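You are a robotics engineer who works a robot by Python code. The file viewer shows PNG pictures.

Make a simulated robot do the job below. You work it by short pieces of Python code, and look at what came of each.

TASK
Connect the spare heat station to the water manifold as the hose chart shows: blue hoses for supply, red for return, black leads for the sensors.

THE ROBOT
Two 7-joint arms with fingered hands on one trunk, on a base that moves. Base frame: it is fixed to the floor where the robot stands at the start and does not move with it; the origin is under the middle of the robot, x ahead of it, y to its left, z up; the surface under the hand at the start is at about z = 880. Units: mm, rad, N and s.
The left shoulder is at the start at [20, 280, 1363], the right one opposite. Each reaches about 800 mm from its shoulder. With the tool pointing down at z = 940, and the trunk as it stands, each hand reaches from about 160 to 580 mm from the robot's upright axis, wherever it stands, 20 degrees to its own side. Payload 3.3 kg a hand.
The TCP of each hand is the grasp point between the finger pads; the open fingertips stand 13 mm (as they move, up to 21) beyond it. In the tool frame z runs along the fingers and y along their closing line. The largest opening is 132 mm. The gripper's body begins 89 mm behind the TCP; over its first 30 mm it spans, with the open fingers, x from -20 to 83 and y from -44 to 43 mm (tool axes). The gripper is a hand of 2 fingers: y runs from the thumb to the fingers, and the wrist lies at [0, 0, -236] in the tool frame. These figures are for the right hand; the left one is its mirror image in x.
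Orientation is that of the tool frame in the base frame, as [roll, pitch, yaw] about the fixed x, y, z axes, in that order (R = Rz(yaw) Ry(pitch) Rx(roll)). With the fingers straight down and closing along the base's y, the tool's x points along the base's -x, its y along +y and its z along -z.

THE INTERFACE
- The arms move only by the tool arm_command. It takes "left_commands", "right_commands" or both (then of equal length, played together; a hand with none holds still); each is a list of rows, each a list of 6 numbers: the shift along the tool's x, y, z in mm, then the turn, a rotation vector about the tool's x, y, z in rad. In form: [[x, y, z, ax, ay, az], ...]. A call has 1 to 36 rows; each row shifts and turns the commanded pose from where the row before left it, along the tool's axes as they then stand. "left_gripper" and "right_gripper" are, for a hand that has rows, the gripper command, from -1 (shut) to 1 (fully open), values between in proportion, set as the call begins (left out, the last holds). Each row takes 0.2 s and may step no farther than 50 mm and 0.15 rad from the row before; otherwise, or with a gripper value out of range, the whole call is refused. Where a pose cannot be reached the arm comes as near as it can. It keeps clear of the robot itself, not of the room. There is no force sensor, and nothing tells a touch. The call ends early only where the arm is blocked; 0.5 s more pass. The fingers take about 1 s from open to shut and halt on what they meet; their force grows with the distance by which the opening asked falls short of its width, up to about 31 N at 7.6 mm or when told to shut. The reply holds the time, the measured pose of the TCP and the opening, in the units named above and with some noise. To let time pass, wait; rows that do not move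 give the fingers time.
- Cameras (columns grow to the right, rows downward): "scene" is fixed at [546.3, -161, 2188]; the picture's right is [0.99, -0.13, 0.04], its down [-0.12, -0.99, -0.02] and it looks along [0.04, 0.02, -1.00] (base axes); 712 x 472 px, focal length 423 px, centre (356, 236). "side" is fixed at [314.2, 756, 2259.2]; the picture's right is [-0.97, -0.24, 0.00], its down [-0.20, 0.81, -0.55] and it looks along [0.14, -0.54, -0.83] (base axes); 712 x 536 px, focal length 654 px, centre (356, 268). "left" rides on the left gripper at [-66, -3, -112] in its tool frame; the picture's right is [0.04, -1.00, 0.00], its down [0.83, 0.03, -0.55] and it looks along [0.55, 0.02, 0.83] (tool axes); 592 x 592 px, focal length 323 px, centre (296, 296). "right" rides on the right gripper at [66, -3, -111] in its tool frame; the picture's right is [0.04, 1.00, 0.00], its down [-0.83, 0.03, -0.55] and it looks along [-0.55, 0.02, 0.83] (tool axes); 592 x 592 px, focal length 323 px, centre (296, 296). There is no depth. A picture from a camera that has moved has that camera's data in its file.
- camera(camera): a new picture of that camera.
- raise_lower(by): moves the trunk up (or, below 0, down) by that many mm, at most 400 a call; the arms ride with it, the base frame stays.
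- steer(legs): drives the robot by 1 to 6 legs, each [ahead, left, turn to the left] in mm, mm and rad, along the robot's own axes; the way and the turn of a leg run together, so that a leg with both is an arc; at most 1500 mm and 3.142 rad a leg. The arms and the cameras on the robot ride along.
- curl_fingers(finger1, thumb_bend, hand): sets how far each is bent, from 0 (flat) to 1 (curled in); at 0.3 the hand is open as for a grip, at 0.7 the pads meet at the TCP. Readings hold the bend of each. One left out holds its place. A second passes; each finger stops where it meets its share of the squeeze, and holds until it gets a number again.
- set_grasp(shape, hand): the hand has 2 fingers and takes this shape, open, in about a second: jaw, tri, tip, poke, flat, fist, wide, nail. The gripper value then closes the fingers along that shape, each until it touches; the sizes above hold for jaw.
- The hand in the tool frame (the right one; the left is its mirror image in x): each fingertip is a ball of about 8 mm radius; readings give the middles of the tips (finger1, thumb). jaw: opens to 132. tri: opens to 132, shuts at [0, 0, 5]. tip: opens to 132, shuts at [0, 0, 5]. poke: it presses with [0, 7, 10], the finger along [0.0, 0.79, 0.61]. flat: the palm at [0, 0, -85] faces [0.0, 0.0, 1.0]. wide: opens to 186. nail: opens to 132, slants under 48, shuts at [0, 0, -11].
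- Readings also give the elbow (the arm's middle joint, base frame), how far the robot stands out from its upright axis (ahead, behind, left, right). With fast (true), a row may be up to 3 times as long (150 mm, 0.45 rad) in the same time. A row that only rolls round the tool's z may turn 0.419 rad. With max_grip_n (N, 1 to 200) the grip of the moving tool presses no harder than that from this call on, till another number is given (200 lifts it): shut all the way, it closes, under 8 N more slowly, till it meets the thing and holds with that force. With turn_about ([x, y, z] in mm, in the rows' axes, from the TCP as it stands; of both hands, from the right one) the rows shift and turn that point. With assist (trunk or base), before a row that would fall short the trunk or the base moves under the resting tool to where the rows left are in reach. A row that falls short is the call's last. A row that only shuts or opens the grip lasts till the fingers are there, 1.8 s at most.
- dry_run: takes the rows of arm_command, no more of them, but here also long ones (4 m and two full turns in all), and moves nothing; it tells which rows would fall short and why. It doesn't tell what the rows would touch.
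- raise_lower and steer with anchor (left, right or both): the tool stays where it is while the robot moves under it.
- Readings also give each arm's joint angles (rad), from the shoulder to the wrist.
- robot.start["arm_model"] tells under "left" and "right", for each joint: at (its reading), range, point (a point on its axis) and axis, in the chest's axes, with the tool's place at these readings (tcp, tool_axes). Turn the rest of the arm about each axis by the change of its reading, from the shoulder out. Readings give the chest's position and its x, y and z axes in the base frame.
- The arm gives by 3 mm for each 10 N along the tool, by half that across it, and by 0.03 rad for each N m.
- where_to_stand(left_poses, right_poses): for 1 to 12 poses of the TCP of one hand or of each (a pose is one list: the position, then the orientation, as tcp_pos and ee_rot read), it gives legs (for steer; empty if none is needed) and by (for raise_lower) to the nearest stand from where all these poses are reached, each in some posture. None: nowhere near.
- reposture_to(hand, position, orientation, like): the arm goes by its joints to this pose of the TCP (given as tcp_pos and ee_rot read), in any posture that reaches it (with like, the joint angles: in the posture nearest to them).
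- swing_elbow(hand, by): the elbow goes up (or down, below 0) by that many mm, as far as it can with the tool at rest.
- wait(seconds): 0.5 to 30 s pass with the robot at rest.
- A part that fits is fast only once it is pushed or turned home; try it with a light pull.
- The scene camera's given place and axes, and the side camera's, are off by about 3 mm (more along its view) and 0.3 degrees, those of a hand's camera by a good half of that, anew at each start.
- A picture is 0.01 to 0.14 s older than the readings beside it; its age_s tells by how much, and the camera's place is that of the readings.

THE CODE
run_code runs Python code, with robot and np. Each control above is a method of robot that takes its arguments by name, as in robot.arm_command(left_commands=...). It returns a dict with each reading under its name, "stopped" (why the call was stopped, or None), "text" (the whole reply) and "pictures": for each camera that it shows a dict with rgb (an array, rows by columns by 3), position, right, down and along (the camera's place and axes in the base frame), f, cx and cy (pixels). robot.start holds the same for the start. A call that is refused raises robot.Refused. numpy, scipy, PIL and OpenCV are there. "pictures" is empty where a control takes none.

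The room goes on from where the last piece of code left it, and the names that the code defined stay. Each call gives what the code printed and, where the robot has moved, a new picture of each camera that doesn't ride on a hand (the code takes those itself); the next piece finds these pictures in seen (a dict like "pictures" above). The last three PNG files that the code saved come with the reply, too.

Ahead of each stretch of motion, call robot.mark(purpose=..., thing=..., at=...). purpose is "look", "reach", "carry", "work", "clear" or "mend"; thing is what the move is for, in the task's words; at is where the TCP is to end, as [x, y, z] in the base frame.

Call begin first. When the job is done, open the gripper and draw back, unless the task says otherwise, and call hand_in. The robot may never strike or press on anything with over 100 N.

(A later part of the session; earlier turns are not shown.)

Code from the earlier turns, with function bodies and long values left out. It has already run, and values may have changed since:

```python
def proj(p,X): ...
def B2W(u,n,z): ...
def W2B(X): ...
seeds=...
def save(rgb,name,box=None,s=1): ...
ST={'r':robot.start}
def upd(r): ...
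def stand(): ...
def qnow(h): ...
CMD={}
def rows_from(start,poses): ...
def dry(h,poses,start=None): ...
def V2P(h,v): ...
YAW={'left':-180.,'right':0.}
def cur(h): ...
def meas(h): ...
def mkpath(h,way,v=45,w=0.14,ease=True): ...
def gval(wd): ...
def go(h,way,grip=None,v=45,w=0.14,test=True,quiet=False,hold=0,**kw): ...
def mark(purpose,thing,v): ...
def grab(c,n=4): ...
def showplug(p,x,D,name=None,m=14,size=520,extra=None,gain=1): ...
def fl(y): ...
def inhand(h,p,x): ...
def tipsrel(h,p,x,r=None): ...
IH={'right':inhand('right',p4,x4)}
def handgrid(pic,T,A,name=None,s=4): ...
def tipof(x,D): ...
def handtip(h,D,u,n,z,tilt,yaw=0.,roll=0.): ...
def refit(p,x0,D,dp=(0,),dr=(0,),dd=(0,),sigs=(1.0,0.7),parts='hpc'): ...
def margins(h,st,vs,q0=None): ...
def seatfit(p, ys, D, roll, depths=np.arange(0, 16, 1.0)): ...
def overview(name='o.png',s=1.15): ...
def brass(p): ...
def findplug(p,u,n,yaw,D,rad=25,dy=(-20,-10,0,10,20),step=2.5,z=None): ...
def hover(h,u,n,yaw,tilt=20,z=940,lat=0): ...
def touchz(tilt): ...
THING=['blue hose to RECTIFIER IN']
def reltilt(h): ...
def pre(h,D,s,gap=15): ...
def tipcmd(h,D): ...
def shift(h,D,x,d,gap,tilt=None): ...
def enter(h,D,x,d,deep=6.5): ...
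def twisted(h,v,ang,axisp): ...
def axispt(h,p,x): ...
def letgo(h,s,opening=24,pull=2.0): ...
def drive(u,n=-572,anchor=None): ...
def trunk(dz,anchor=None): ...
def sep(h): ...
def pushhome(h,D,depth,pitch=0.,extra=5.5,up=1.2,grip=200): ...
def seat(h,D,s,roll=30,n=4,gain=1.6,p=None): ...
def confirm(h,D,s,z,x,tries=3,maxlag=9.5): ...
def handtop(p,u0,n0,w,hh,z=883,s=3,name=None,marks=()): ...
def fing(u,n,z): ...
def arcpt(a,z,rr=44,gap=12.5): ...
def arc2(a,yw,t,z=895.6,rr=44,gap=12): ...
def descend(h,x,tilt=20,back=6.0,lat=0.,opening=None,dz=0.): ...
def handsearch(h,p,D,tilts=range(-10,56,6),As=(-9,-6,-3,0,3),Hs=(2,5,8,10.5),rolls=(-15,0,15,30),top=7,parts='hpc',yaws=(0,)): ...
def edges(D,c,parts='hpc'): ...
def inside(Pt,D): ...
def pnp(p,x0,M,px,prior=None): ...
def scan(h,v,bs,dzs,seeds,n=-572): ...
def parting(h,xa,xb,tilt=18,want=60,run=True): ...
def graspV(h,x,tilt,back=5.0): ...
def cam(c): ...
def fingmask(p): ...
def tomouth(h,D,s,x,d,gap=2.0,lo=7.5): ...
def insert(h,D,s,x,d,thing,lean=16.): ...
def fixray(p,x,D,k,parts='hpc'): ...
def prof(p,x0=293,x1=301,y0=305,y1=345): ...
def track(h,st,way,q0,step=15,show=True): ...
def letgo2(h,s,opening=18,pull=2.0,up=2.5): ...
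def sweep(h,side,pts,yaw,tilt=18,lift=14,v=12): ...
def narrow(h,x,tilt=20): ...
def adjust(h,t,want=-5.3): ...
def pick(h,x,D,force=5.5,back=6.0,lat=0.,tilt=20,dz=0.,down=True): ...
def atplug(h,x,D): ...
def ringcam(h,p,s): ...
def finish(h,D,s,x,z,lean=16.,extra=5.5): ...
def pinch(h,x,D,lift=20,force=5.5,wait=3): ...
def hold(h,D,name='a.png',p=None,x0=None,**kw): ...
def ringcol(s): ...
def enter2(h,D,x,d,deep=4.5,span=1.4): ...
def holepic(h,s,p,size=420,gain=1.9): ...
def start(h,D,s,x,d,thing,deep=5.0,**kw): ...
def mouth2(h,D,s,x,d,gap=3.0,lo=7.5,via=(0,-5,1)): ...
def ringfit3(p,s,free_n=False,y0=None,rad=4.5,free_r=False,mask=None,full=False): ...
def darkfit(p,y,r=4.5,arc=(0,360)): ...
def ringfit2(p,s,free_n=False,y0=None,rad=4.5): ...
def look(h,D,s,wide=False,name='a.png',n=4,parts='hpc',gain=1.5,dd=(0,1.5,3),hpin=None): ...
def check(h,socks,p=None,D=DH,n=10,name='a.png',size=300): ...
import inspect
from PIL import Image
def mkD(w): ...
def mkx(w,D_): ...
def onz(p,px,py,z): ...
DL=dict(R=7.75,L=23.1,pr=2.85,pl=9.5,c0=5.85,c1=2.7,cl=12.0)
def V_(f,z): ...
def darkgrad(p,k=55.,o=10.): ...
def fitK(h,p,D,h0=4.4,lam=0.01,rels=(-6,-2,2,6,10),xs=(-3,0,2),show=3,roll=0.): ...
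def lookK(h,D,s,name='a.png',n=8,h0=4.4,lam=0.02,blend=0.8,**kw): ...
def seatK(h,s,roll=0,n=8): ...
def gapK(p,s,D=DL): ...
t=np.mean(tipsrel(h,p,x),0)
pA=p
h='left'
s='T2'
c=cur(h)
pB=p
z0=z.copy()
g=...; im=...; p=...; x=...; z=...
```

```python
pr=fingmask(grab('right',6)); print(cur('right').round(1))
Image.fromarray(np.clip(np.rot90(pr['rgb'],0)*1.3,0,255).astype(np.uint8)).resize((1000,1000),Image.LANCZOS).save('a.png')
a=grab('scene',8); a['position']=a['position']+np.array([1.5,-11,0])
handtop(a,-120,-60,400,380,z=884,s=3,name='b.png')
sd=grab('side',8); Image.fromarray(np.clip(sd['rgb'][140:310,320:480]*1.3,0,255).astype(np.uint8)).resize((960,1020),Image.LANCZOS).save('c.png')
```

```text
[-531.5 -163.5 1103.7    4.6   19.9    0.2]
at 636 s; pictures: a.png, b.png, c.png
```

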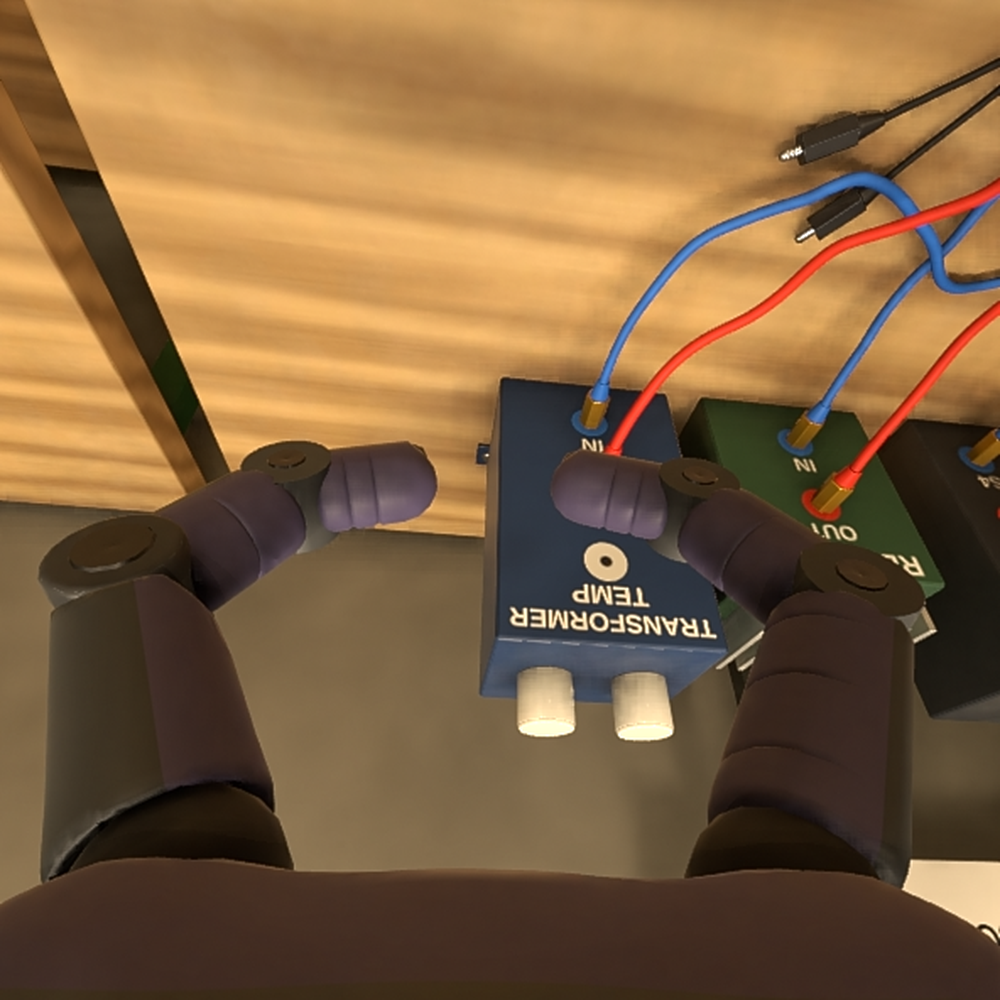

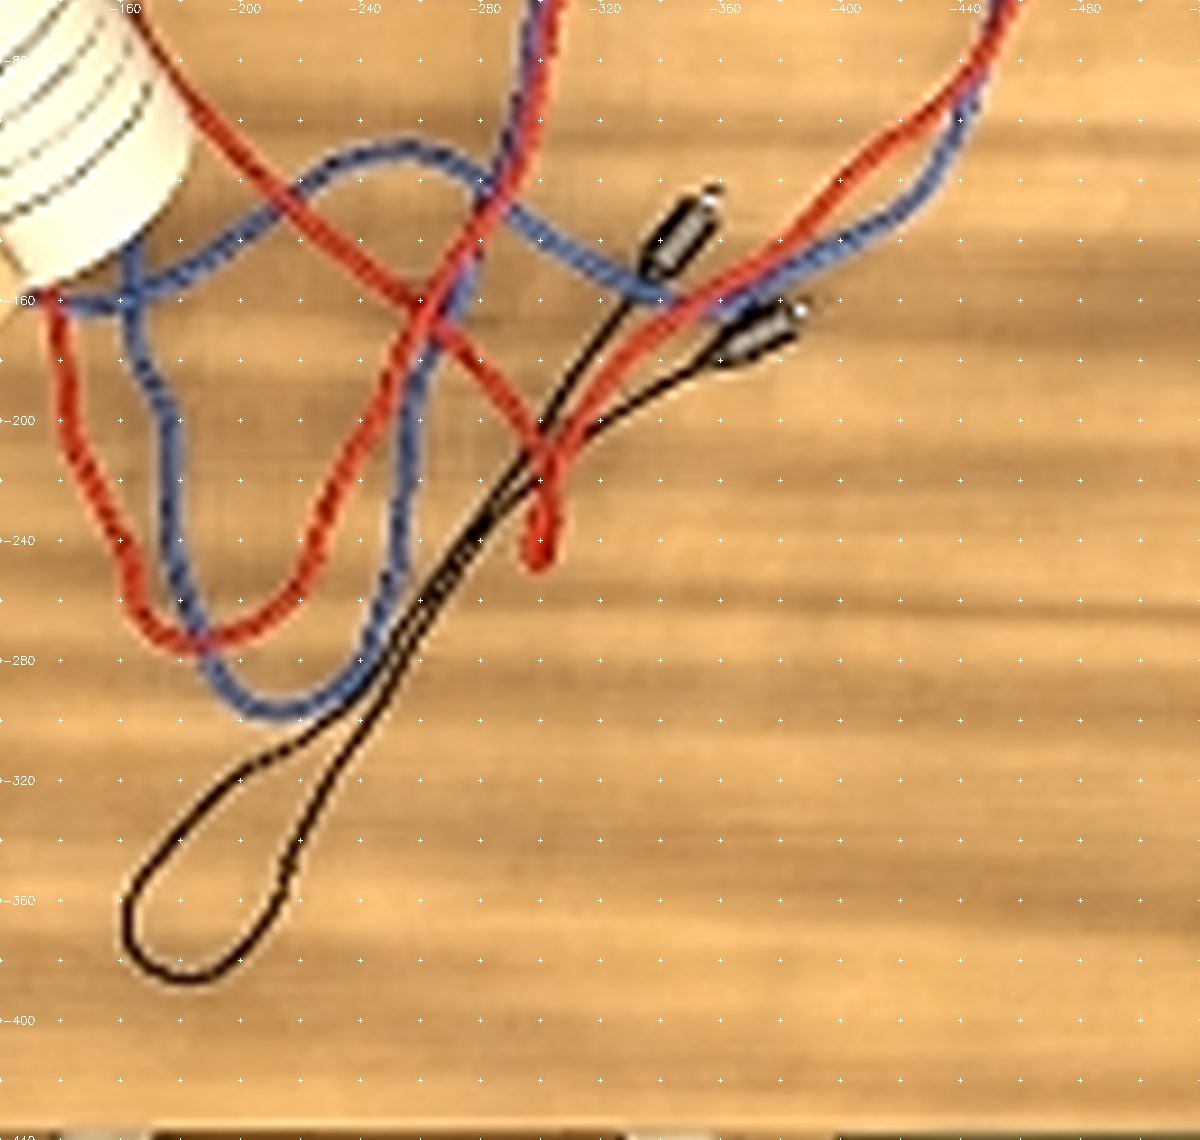

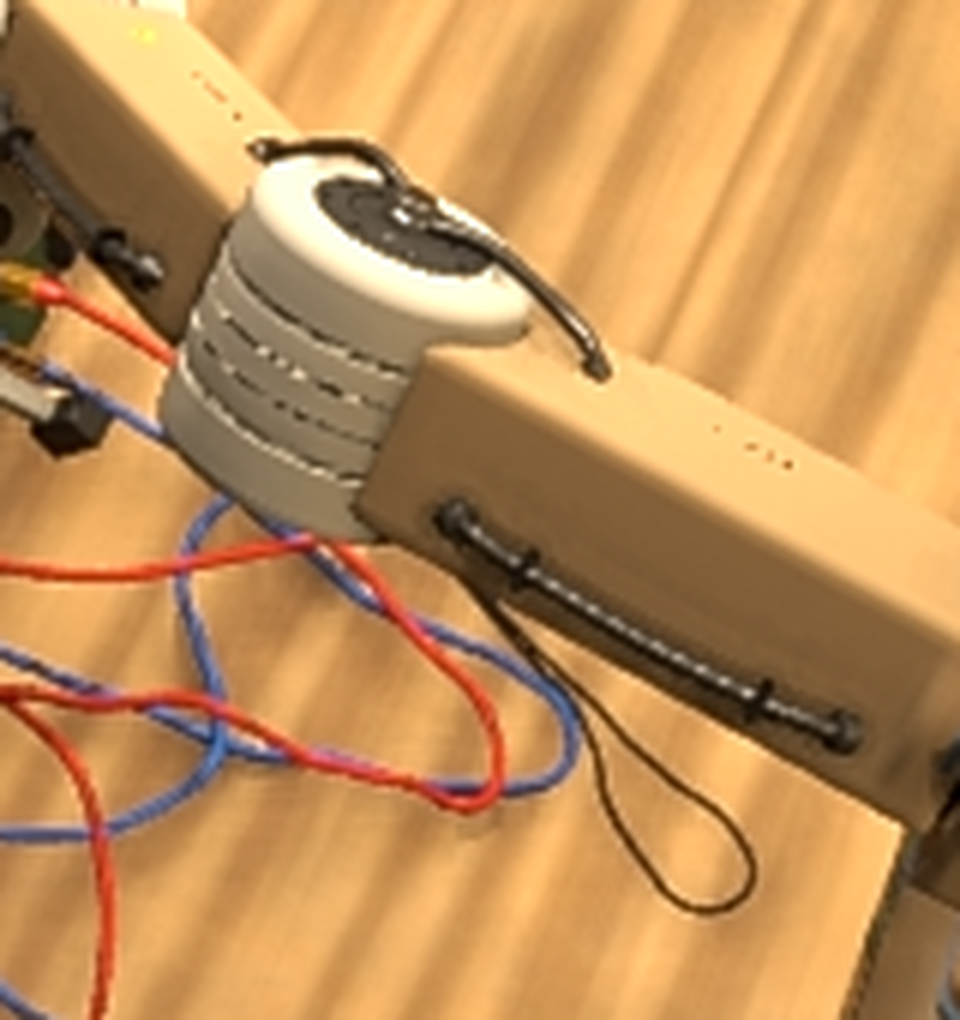

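```python
def hgt(u,n,col,p2):
    P0=B2W(u,n,884); c=a['position']; out=[]
    for z in np.arange(882,1000,1.):
        P=c+(P0-c)*(z-c[2])/(P0[2]-c[2]); uv=proj(p2,P[None])[0]
        if not(1<uv[0]<590 and 1<uv[1]<590): continue
        r,g_,b=p2['rgb'][int(uv[1]),int(uv[0])]
        if (col=='b' and b>r+15) or (col=='r' and r>2.4*g_ and r>120): out.append(np.r_[W2B(P)])
    return np.round(np.mean(out,0),0) if out else None,len(out)
for u,n in((-300,-140),(-320,-152),(-345,-162),(-365,-162),(-385,-148),(-410,-136),(-430,-120)): print('blue',u,n,hgt(u,n,'b',pr))
for u,n in((-310,-198),(-325,-178),(-350,-162),(-380,-143),(-410,-113)): print('red',u,n,hgt(u,n,'r',pr))
xb,s_=findplug(pr,-372,-171,-60,DL,rad=12); print(xb.round(1),s_); xa,s_=findplug(pr,-346,-139,-38,DL,rad=12); print(xa.round(1),s_)
for px in((430,72),(445,20),(530,80),(457,40),(468,66),(492,70),(522,70)): print(px,onz(sd,*px,885).round(0))
for v in([-930,-470,1010,-20,15,0],[-900,-440,1060,-20,15,0],[-940,-420,1040,-30,15,0],[-372,-160,880,30,30,0],[-418,-246,880,30,30,0],[-418,-246,878,-60,15,0],[-430,-215,878,61,15,0]):
    print(v); scan('right',v,[-261],[-55],seeds['right']+[qnow('right')],n=-568)
```

```text
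blue -300 -140 (array([-298., -140.,  911.]), 34)
blue -320 -152 (array([-317., -152.,  915.]), 44)
blue -345 -162 (array([-340., -162.,  925.]), 65)
blue -365 -162 (array([-355., -161.,  957.]), 31)
blue -385 -148 (array([-378., -148.,  931.]), 15)
blue -410 -136 (array([-407., -136.,  904.]), 8)
blue -430 -120 (array([-426., -120.,  906.]), 8)
red -310 -198 (None, 0)
red -325 -178 (array([-320., -177.,  936.]), 6)
red -350 -162 (array([-343., -161.,  943.]), 10)
red -380 -143 (array([-372., -143.,  938.]), 8)
red -410 -113 (array([-399., -115.,  950.]), 8)
[-372.6 -172.6  886.8  -60.4    0.     1.5] 0.9077326633303374
[-347.3 -140.1  886.8  -38.5    0.     6.2] 1.1600416610715698
(430, 72) [-930. -109.  885.]
(445, 20) [-1200.   -76.   885.]
(530, 80) [-1008.  -412.   885.]
(457, 40) [-1113.  -144.   885.]
(468, 66) [-1001.  -213.   885.]
(492, 70) [-1010.  -289.   885.]
(522, 70) [-1045.  -378.   885.]
[-930, -470, 1010, -20, 15, 0]
   b   -261
 -55   0.31
[-900, -440, 1060, -20, 15, 0]
   b   -261
 -55   0.25
[-940, -420, 1040, -30, 15, 0]
   b   -261
 -55   0.37
[-372, -160, 880, 30, 30, 0]
   b   -261
 -55   0.66
[-418, -246, 880, 30, 30, 0]
   b   -261
 -55   0.33
[-418, -246, 878, -60, 15, 0]
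   b   -261
 -55   0.17
[-430, -215, 878, 61, 15, 0]
   b   -261
 -55   0.54
at 636 s; pictures: none, as the robot has not moved
```

```python
def hruns(u,n,col,p2):
    P0=B2W(u,n,884); c=a['position']; zs=[]
    for z in np.arange(882,980,1.):
        P=c+(P0-c)*(z-c[2])/(P0[2]-c[2]); uv=proj(p2,P[None])[0]
        if not(1<uv[0]<590 and 1<uv[1]<590): continue
        r,g_,b=p2['rgb'][int(uv[1]),int(uv[0])]
        if (col=='b' and b>r+15) or (col=='r' and r>2.4*g_ and r>120): zs.append(z)
    zs=np.array(zs); return [(r[0],r[-1]) for r in np.split(zs,np.where(np.diff(zs)>1)[0]+1)] if len(zs) else []
for u,n in((-320,-152),(-345,-162),(-355,-163),(-365,-161),(-375,-155),(-385,-149),(-397,-142)): print('blue',u,n,hruns(u,n,'b',pr))
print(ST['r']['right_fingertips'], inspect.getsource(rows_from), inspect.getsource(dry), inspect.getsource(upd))
```

```text
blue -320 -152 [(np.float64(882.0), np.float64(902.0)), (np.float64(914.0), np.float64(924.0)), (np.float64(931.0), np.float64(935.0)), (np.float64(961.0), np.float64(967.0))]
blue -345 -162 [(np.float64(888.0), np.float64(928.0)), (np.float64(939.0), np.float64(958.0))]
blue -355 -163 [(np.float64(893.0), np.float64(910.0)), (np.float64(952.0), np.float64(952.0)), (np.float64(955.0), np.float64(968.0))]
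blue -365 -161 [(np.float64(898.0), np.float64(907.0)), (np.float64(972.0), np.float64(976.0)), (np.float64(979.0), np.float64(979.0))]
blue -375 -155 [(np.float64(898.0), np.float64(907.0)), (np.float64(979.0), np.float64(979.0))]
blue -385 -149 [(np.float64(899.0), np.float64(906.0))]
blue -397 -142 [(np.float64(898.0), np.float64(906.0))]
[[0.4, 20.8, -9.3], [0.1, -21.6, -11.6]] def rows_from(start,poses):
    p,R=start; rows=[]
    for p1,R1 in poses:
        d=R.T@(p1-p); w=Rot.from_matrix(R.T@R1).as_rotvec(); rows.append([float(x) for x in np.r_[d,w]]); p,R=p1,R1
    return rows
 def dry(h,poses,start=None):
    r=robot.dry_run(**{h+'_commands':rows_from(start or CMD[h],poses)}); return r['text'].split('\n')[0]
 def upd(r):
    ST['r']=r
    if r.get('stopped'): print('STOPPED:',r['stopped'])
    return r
at 636 s; pictures: none, as the robot has not moved
```

```python
def go2(wl,wr,gl=None,gr=None,v=40,w=0.14,hold=0,**kw):
    P={'left':mkpath('left',wl,v,w),'right':mkpath('right',wr,v,w)}; n=max(len(x) for x in P.values())+hold; assert n<=36
    a_={}; poses={}
    for h_ in P:
        P[h_]=np.vstack([P[h_]]+[P[h_][-1:]]*(n-len(P[h_]))); poses[h_]=[V2P(h_,x) for x in P[h_]]
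        t=dry(h_,poses[h_])
        if not t.startswith('every'): print('DRY',h_,t); raise RuntimeError('not in reach')
        a_[h_+'_commands']=rows_from(CMD[h_],poses[h_])
    if gl is not None: a_['left_gripper']=gl
    if gr is not None: a_['right_gripper']=gr
    r=upd(robot.arm_command(**a_,**kw))
    for h_ in P: CMD[h_]=poses[h_][-1]; YAW[h_]=P[h_][-1][3]; print(h_,n,'rows',cur(h_).round(1),'err',(meas(h_)-cur(h_)).round(1))
    if r.get('stopped'): print(r['text']); raise RuntimeError('stopped')
def barV(xb,off,ztip,tilt=26,lat=0.,dyaw=0.):
    yaw=xb[3]+90+dyaw; fw,lf=fl(xb[3]+90); f2,_=fl(yaw); t=np.radians(tilt)
    return np.r_[xb[:2]+fw*off+lf*lat+f2*11*np.sin(t),ztip-11*np.cos(t),yaw,tilt,0]
THING[0]='black lead for TRANSFORMER TEMP'; g=cur('left'); hv=barV(xb,-12,925)
mark('reach',THING[0],barV(xb,18,892))
go2([g+[0,-8,22,0,0,0],[-100,-75,1085,0,17,0],[-20,-170,1110,0,20,0]],[[-450,-205,1030,18,24,0],hv+[-10,-18,35,0,0,0],hv],gr=gval(3),v=34,hold=1)
h='right'; p=fingmask(grab(h,4)); xb,s_=findplug(p,xb[0],xb[1],xb[3],DL,rad=8); print(xb.round(1),s_,'sep',sep(h),ST['r']['right_fingertips'])
Image.fromarray(np.clip(np.rot90(p['rgb'],2)*1.3,0,255).astype(np.uint8)).resize((1000,1000),Image.LANCZOS).save('a.png')
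```

```text
left 11 rows [ -20. -170. 1110.    0.   20.    0.] err [ 1.2  0.6 -0.9  0.  -0.1  0. ]
right 11 rows [-376.2 -178.9  915.1   29.6   26.     0. ] err [ 1.  -1.3 -0.9  0.  -0.  -0.3]
[-373.4 -170.2  886.8  -61.5    0.    -2.9] 0.9714095724678089 sep 19.7 [[-0.4, 9.7, -10.4], [-0.1, -10.0, -11.0]]
at 639 s; pictures: scene, side, a.png
```

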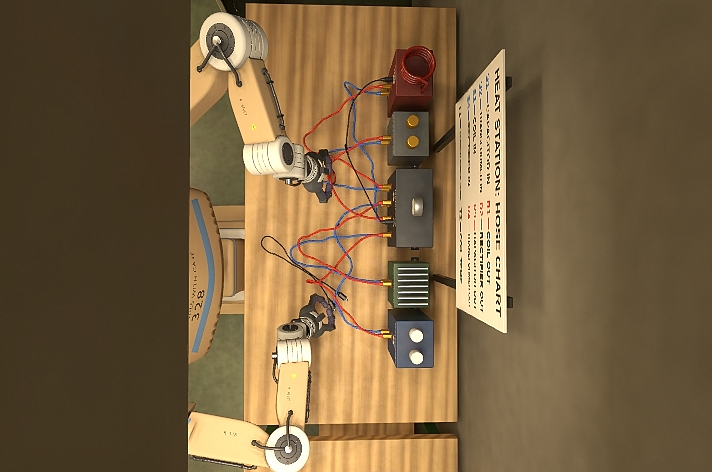

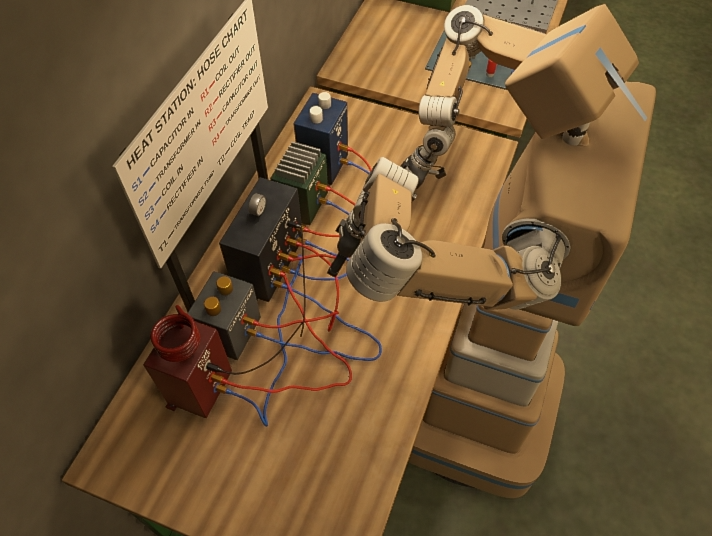

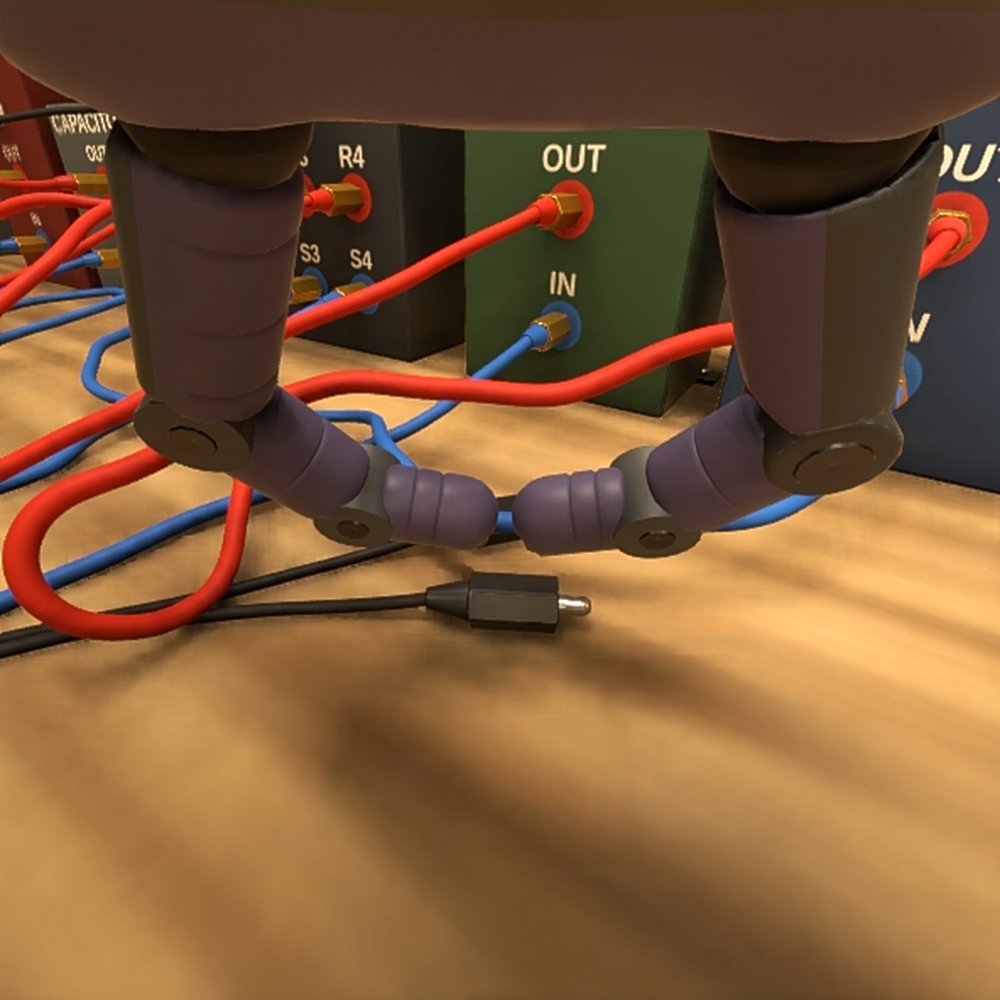

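```python
h='right'
go(h,[barV(xb,1,907,lat=1),barV(xb,11,903,lat=1),barV(xb,18,898,lat=1),barV(xb,19,892.6,lat=1)],v=8)
p=fingmask(grab(h,3))
Image.fromarray(np.clip(np.rot90(p['rgb'],2)*1.5,0,255).astype(np.uint8)).resize((1000,1000),Image.LANCZOS).save('a.png')
```

```text
right 8 rows; cmd [-361.2 -149.8  882.7   28.5   26.     0. ] err [-0.55  0.24  0.49  0.34 -0.16 -0.08] w 3.3 q [ 1.5   0.3  -2.12  1.78 -0.73 -0.55  0.85]
at 641 s; pictures: scene, side, a.png
```

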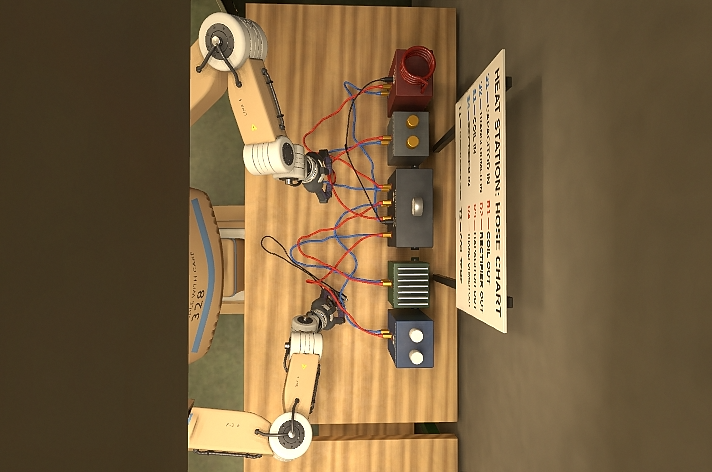

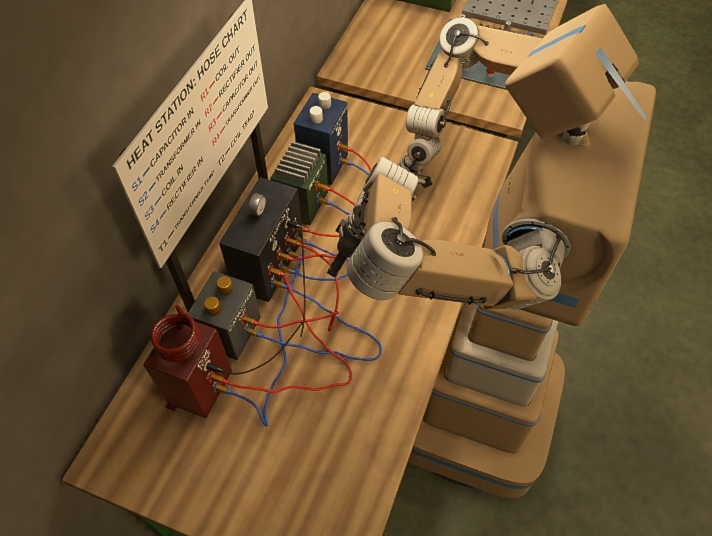

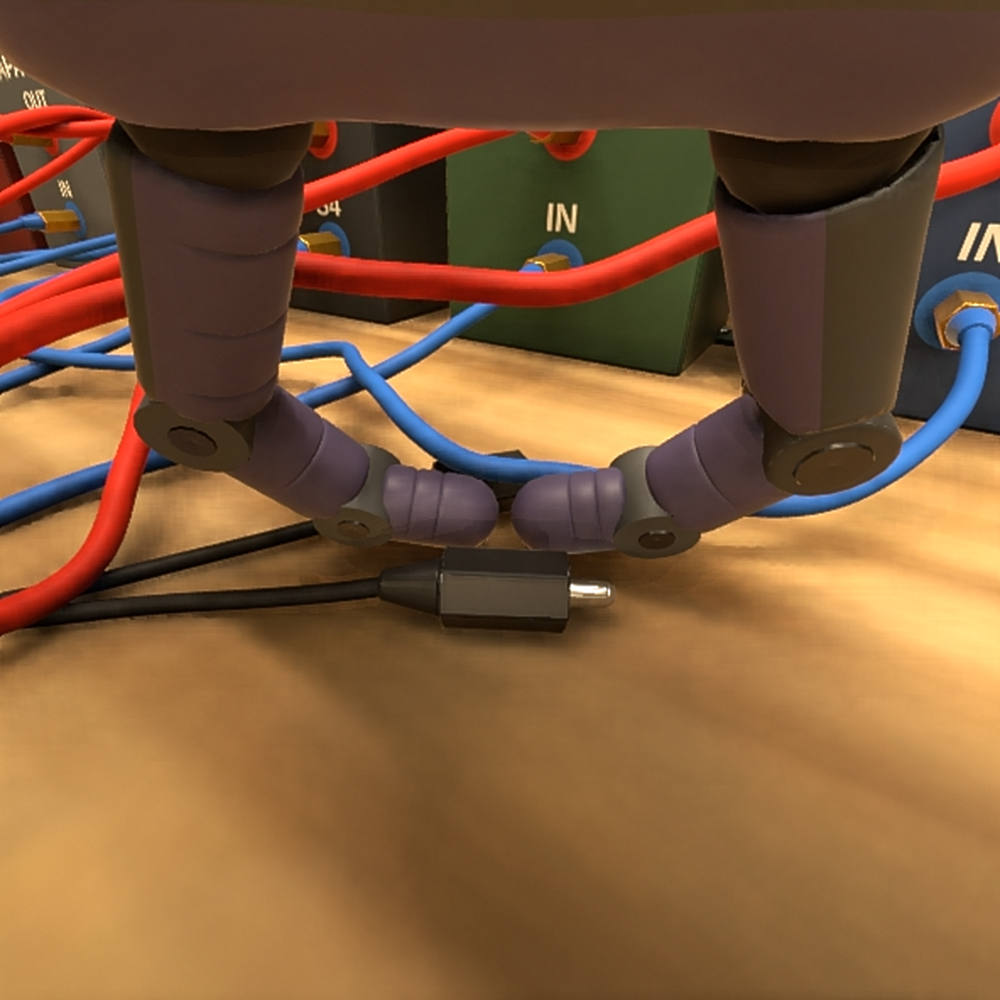

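```python
h='right'; e=barV(xb,-62,892,lat=5); mark('reach',THING[0],e)
go(h,[barV(xb,10,892,lat=1),e,barV(xb,-58,912,lat=5)],v=11,quiet=True)
p=fingmask(grab(h,3)); fw,lf=fl(xb[3]+90); c0=xb[:2]-fw*78+lf*5
x,s_=findplug(p,c0[0],c0[1],xb[3],DL,rad=15,dy=(-30,-20,-10,0,10,20)); print(x.round(1),s_)
save(showplug(p,x,DL,size=420,m=30,gain=1.4),'b.png')
Image.fromarray(np.clip(np.rot90(p['rgb'],2)*1.5,0,255).astype(np.uint8)).resize((1000,1000),Image.LANCZOS).save('a.png')
```

```text
[-413.2 -232.3  886.8  -73.3    0.    -4.2] 0.7587277748523733
at 644 s; pictures: scene, side, b.png, a.png
```

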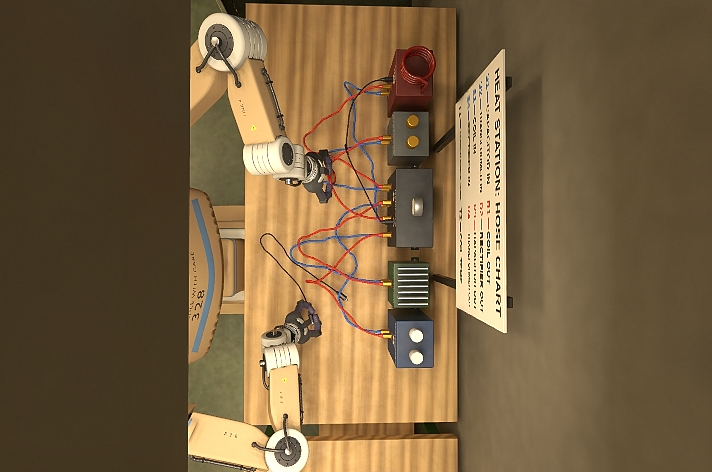

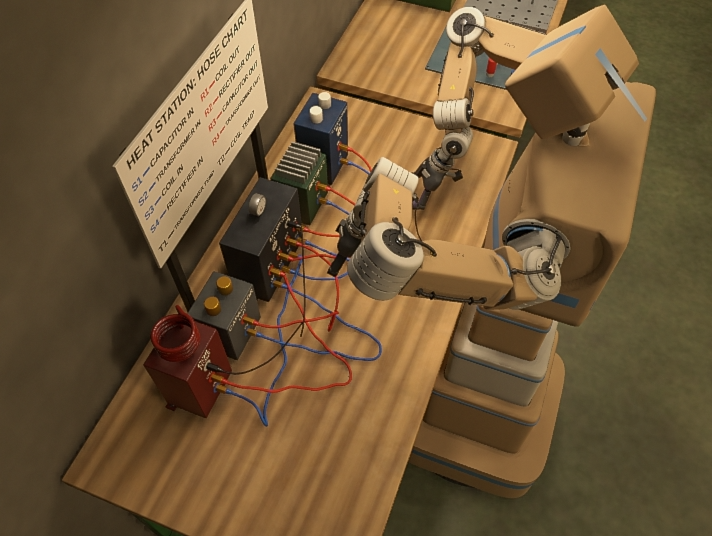

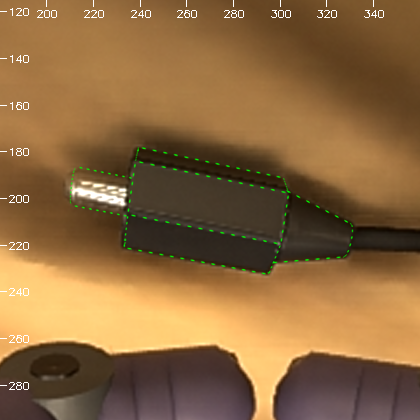

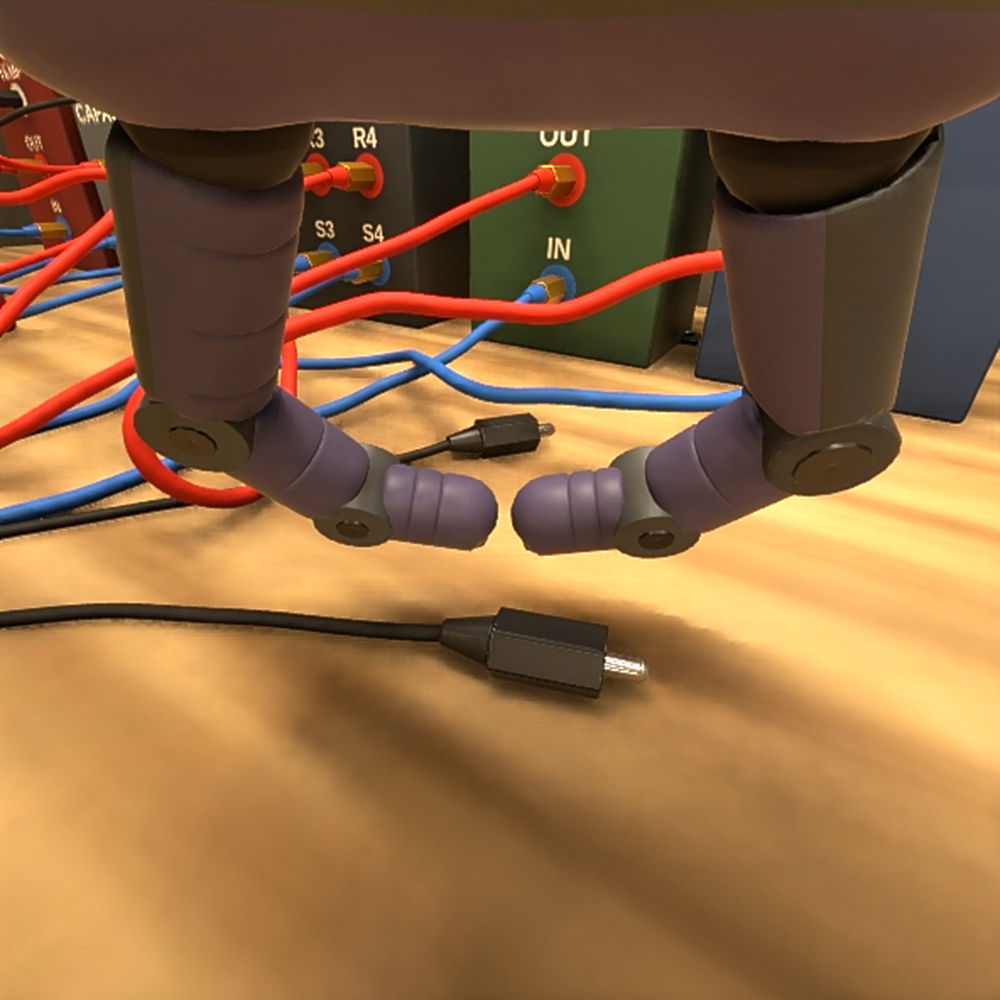

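```python
h='right'; xb=x.copy()
for tl in (12,16,20):
    g=graspV(h,x,tl,6.); print(tl); scan(h,g,[-261,-200,-150],[0,-55,-110],seeds[h]+[qnow(h)],n=-568)
g=graspV(h,x,16,6.)
_=track(h,stand(),[list(cur(h)),[-408,-232,918,-20,21,0],list(g+[0,0,32,0,0,0]),list(g)],qnow(h))
a=grab('scene',8); a['position']=a['position']+np.array([1.5,-11,0]); handtop(a,-120,-60,400,380,z=884,s=2.5,name='b.png')
```

```text
12
   b   -261  -200  -150
   0   0.21  0.25  0.29
 -55   0.12  0.17  0.26
-110   0.00  0.08  0.17
16
   b   -261  -200  -150
   0   0.18  0.21  0.24
 -55   0.01  0.11  0.18
-110   0.00  0.00  0.10
20
   b   -261  -200  -150
   0   0.14  0.17  0.20
 -55   0.01  0.00  0.11
-110  -1.00 -1.00  0.00
[-408. -232.  918.  -20.   21.    0.] (0.25, 5) [ 1.7  -0.02 -2.2   2.05 -1.21 -0.41  2.41]
[-410. -233.  910.  -73.   16.    0.] (0.01, 7) [ 1.57 -0.01 -2.03  1.68 -1.39 -0.09  2.99]
[-410. -233.  878.  -73.   16.    0.] (0.04, 7) [ 1.48 -0.03 -2.06  1.59 -1.36 -0.16  2.94]
at 644 s; pictures: b.png
```

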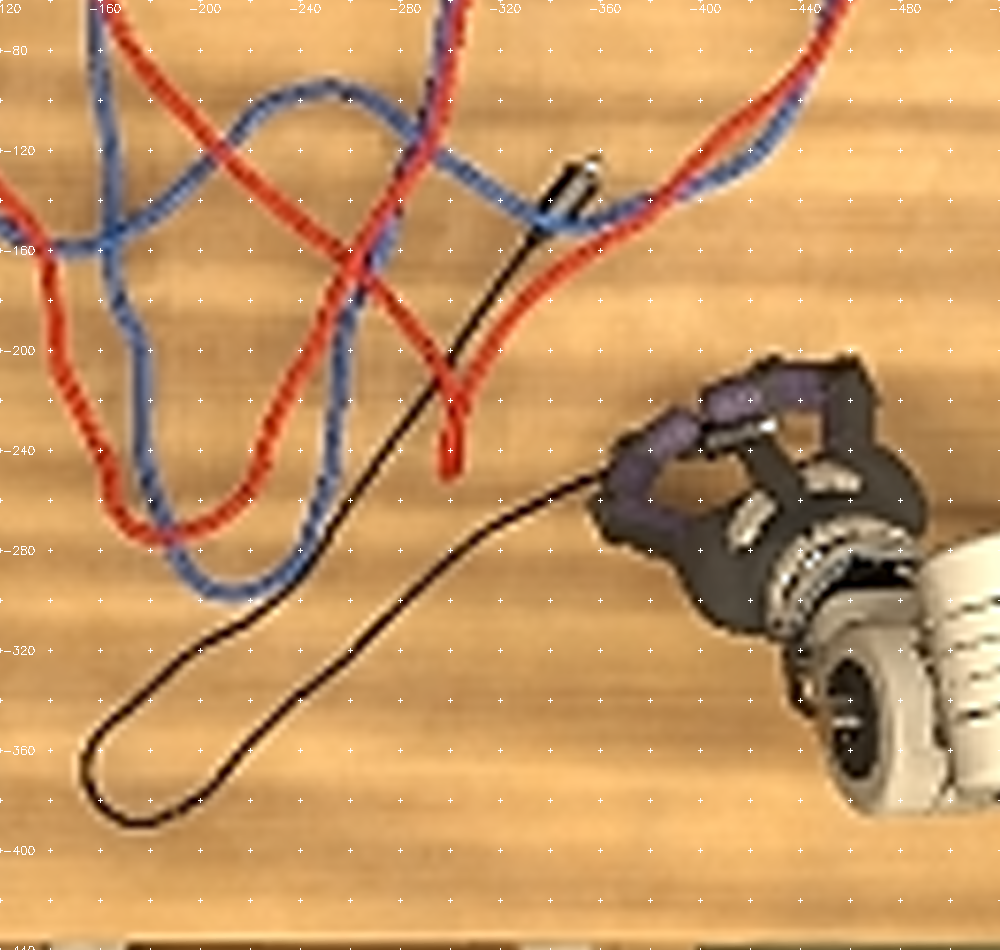

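```python
h='right'
for tl in (11,13,15):
    g=graspV(h,x,tl,6.); way=[[-408,-232,918,-20,19,0],g+[0,0,32,0,0,0],g]
    print(tl,dry(h,[V2P(h,v_) for v_ in mkpath(h,way,25)]))
    _=track(h,stand(),[list(cur(h))]+[list(w_) for w_ in way],qnow(h))
print(robot.start['arm_model']['right'] if False else [j['range'] for j in robot.start['arm_model']['right']['joints']] if 'joints' in robot.start['arm_model']['right'] else robot.start['arm_model']['right'].keys())
```

```text
11 every row is in reach
[-408. -232.  918.  -20.   19.    0.] (0.27, 5) [ 1.69  0.02 -2.18  2.04 -1.2  -0.39  2.35]
[-409. -233.  909.  -73.   11.    0.] (0.06, 7) [ 1.56  0.08 -1.99  1.73 -1.34 -0.11  2.94]
[-409. -233.  877.  -73.   11.    0.] (0.09, 7) [ 1.49  0.07 -2.03  1.65 -1.3  -0.17  2.89]
13 every row is in reach
[-408. -232.  918.  -20.   19.    0.] (0.27, 5) [ 1.69  0.02 -2.18  2.04 -1.2  -0.39  2.35]
[-410. -233.  909.  -73.   13.    0.] (0.04, 7) [ 1.56  0.05 -2.    1.71 -1.36 -0.11  2.96]
[-410. -233.  877.  -73.   13.    0.] (0.07, 7) [ 1.48  0.03 -2.04  1.63 -1.32 -0.16  2.91]
15 every row is in reach
[-408. -232.  918.  -20.   19.    0.] (0.27, 5) [ 1.69  0.02 -2.18  2.04 -1.2  -0.39  2.35]
[-410. -233.  909.  -73.   15.    0.] (0.02, 7) [ 1.57  0.01 -2.02  1.69 -1.38 -0.1   2.98]
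[-410. -233.  877.  -73.   15.    0.] (0.05, 7) [ 1.48 -0.01 -2.05  1.6  -1.35 -0.16  2.93]
dict_keys(['at', 'range', 'point', 'axis', 'slides', 'tcp', 'tool_axes'])
at 644 s; pictures: scene, side
```

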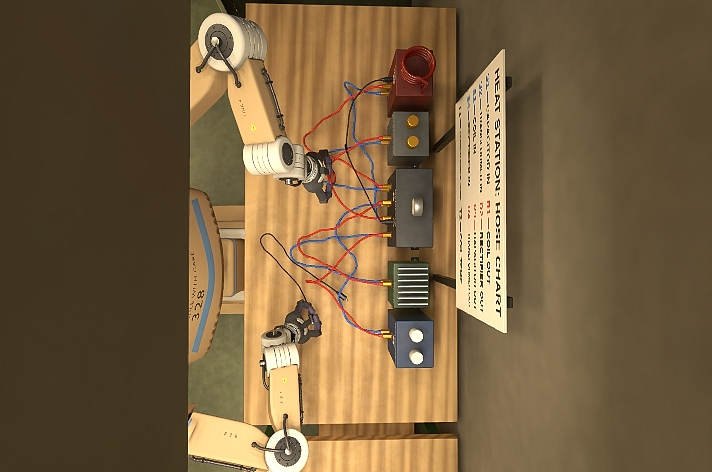

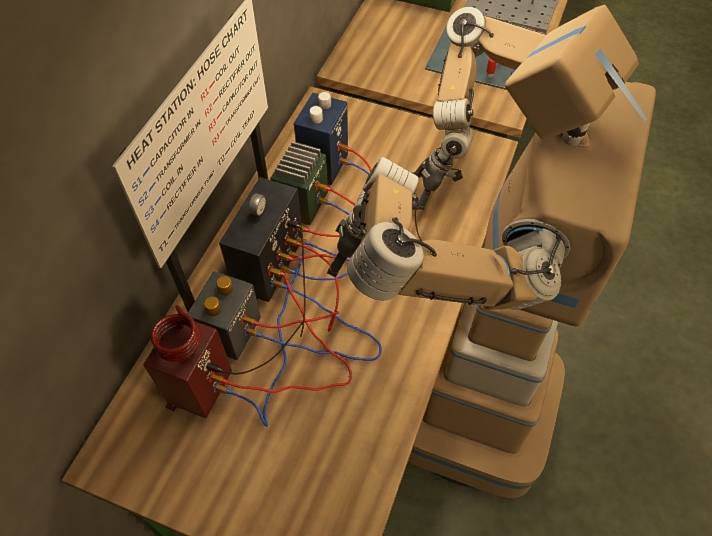

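```python
h='right'; g=graspV(h,x,14,7.); mark('reach',THING[0],g)
go(h,[[-408,-232,916,-20,20,0],g+[0,0,30,0,0,0]],grip=gval(25),v=25,hold=1)
p=fingmask(grab(h,4)); x,s_=findplug(p,x[0],x[1],x[3],DL,rad=10); print(x.round(1),round(s_,2),'sep',round(sep(h),1))
assert s_>0.7
descend(h,x,tilt=14,back=7.)
x1,t,im0=atplug(h,x,DL); save(im0,'a.png')
```

```text
right 16 rows; cmd [-408.9 -233.1  907.3  -73.3   14.     0. ] err [ 0.1   2.19 -0.8   0.27  0.21 -0.02] w 22.9 q [ 1.61 -0.   -2.07  1.71 -1.32 -0.08  3.  ]
[-412.8 -234.5  886.8  -72.9    0.     3.7] 1.01 sep 41.8
right 2 rows; cmd [-408.5 -235.3  877.3  -72.9   14.     0. ] err [-1.29  0.24  0.2  -0.09  0.27 -0.14] w 23.5 q [ 1.56 -0.03 -2.14  1.66 -1.25 -0.11  2.98]
at plug [-413.9 -233.6  886.8  -73.     0.4    3. ] 0.92 tips [-7.8 -0.7  2.8] (free [-7.  -0.7  2. ] 0.92 ) z 877.5 [[-0.3, 20.3, -10.5], [-0.7, -21.3, -11.6]]
at 649 s; pictures: scene, side, a.png
```

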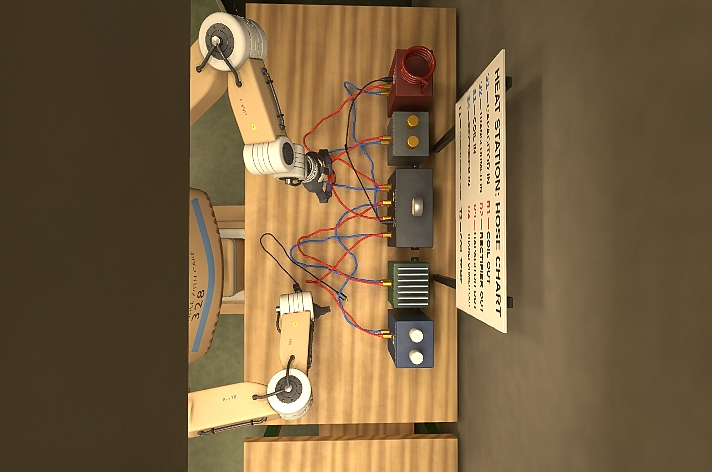

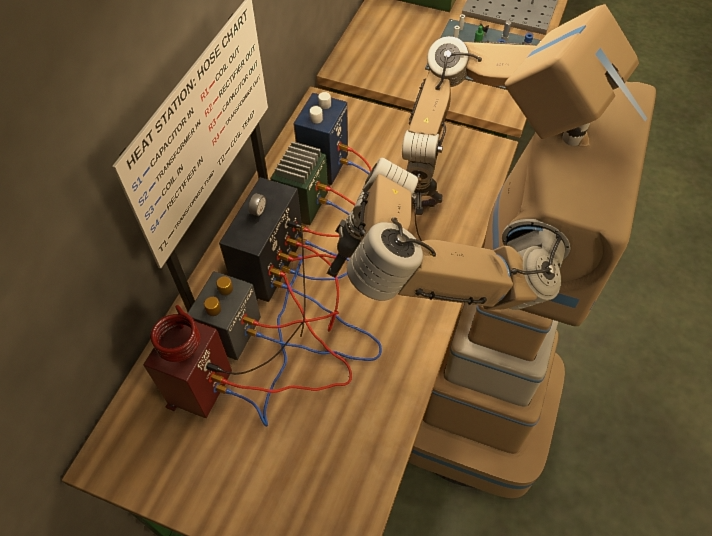

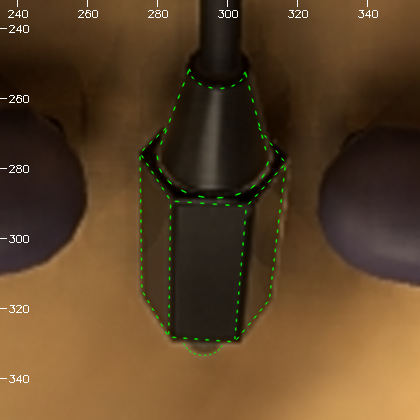

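```python
h='right'; p,x,im=pinch(h,x1,DL,force=5.5); print(ST['r']['right_grip_width'])
p=darkgrad(p); x,w=fitK(h,p,DL,h0=4.0,lam=0.005,rels=(4,9,14),xs=(-7,-4)); IH[h]=inhand(h,p,x); save(np.hstack([im,showplug(p,x,DL,size=420,m=20,gain=1.5)]),'a.png')
```

```text
sep [30.7, 29.6] 29.1
held: plug [-411.1 -235.   908.1  -72.6   -0.5    5. ] score [1.04, 1.04, 1.04] rel tilt [14.8, 14.9, 15.0] rel yaw 0.4 tips [-4.6  1.  -0.2]
13.3
1.201 [-7.3  1.2  2.   0.1 13.1  4.8]
1.197 [-7.2  1.2  1.9  0.5 13.2 -1.8]
1.197 [-7.2  1.2  1.9  0.5 13.1 -1.8]
at 652 s; pictures: scene, side, a.png
```

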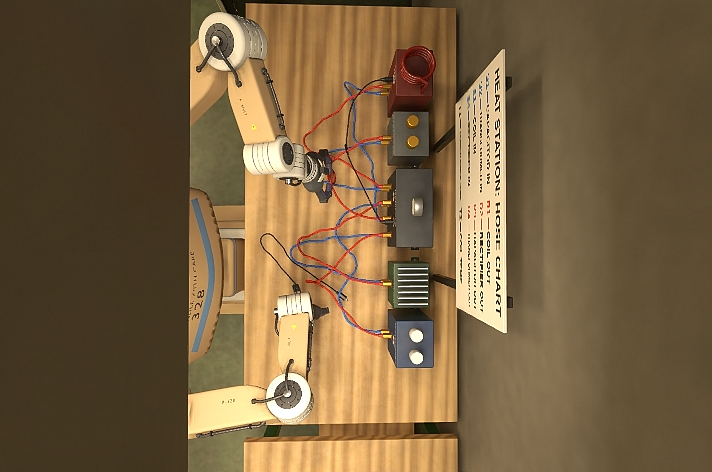

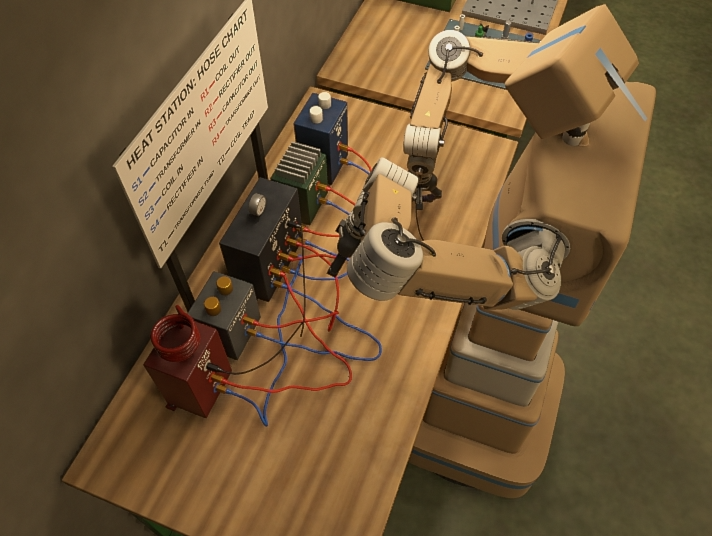

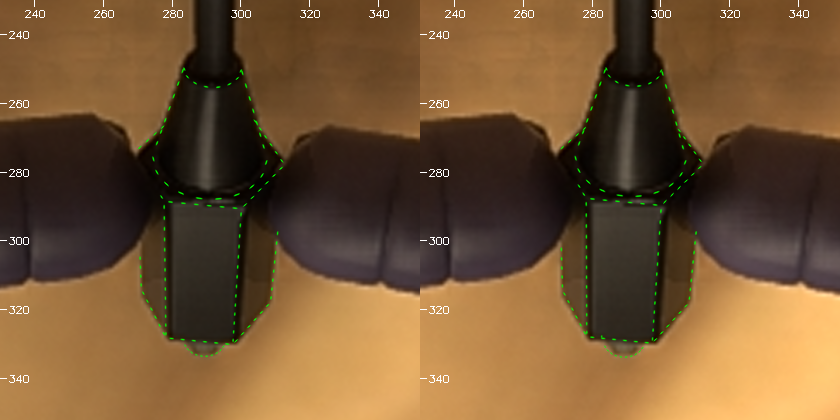

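```python
h='right'
way=[[-480,-265,925,-62,14,0],[-680,-350,960,-42,14,0],[-865,-455,990,-25,14,0]]
_=track(h,stand(),[list(cur(h))]+way+[[-945,-480,1000,-25,14,0]],qnow(h))
mark('carry',THING[0],way[-1])
go(h,way,grip=-1,max_grip_n=11,v=34); print(sep(h))
a=grab('scene',6); a['position']=a['position']+np.array([1.5,-11,0]); handtop(a,-150,-40,640,420,z=884,s=2.2,name='b.png')
```

```text
[-480. -265.  925.  -62.   14.    0.] (0.04, 7) [ 1.68  0.23 -2.12  2.11 -1.3  -0.22  2.94]
[-680. -350.  960.  -42.   14.    0.] (-0.28, 4) [ 2.    1.31 -2.42  2.51 -1.34 -0.53  1.97]
[-865. -455.  990.  -25.   14.    0.] (-0.28, 4) [ 0.93  2.27 -1.59  2.14 -0.69 -0.01  0.34]
[-945. -480. 1000.  -25.   14.    0.] (0.29, 2) [ 0.85  2.24 -1.62  1.79 -0.61  0.25  0.16]
DRY: right hand would fall short: row 8, 9, 10, 11, 12, 13, 14, 15, 16, 17, 18 (row 8: joint 3, 4 at its end (1 is at the shoulder); short by 11.0 mm and 0.017 rad; another posture of the arm reaches the last pose; with assist the robot looks for a place from which the rows are in reach)
Traceback (most recent call last):
  File "code252", line 6, in <module>
    go(h,way,grip=-1,max_grip_n=11,v=34); print(sep(h))
    ~~^^^^^^^^^^^^^^^^^^^^^^^^^^^^^^^^^^
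  File "code14", line 32, in go
    if not t.startswith('every'): print('DRY:',t); raise RuntimeError('not in reach')
                                                   ^^^^^^^^^^^^^^^^^^^^^^^^^^^^^^^^^^
RuntimeError: not in reach
at 652 s; pictures: scene, side
```

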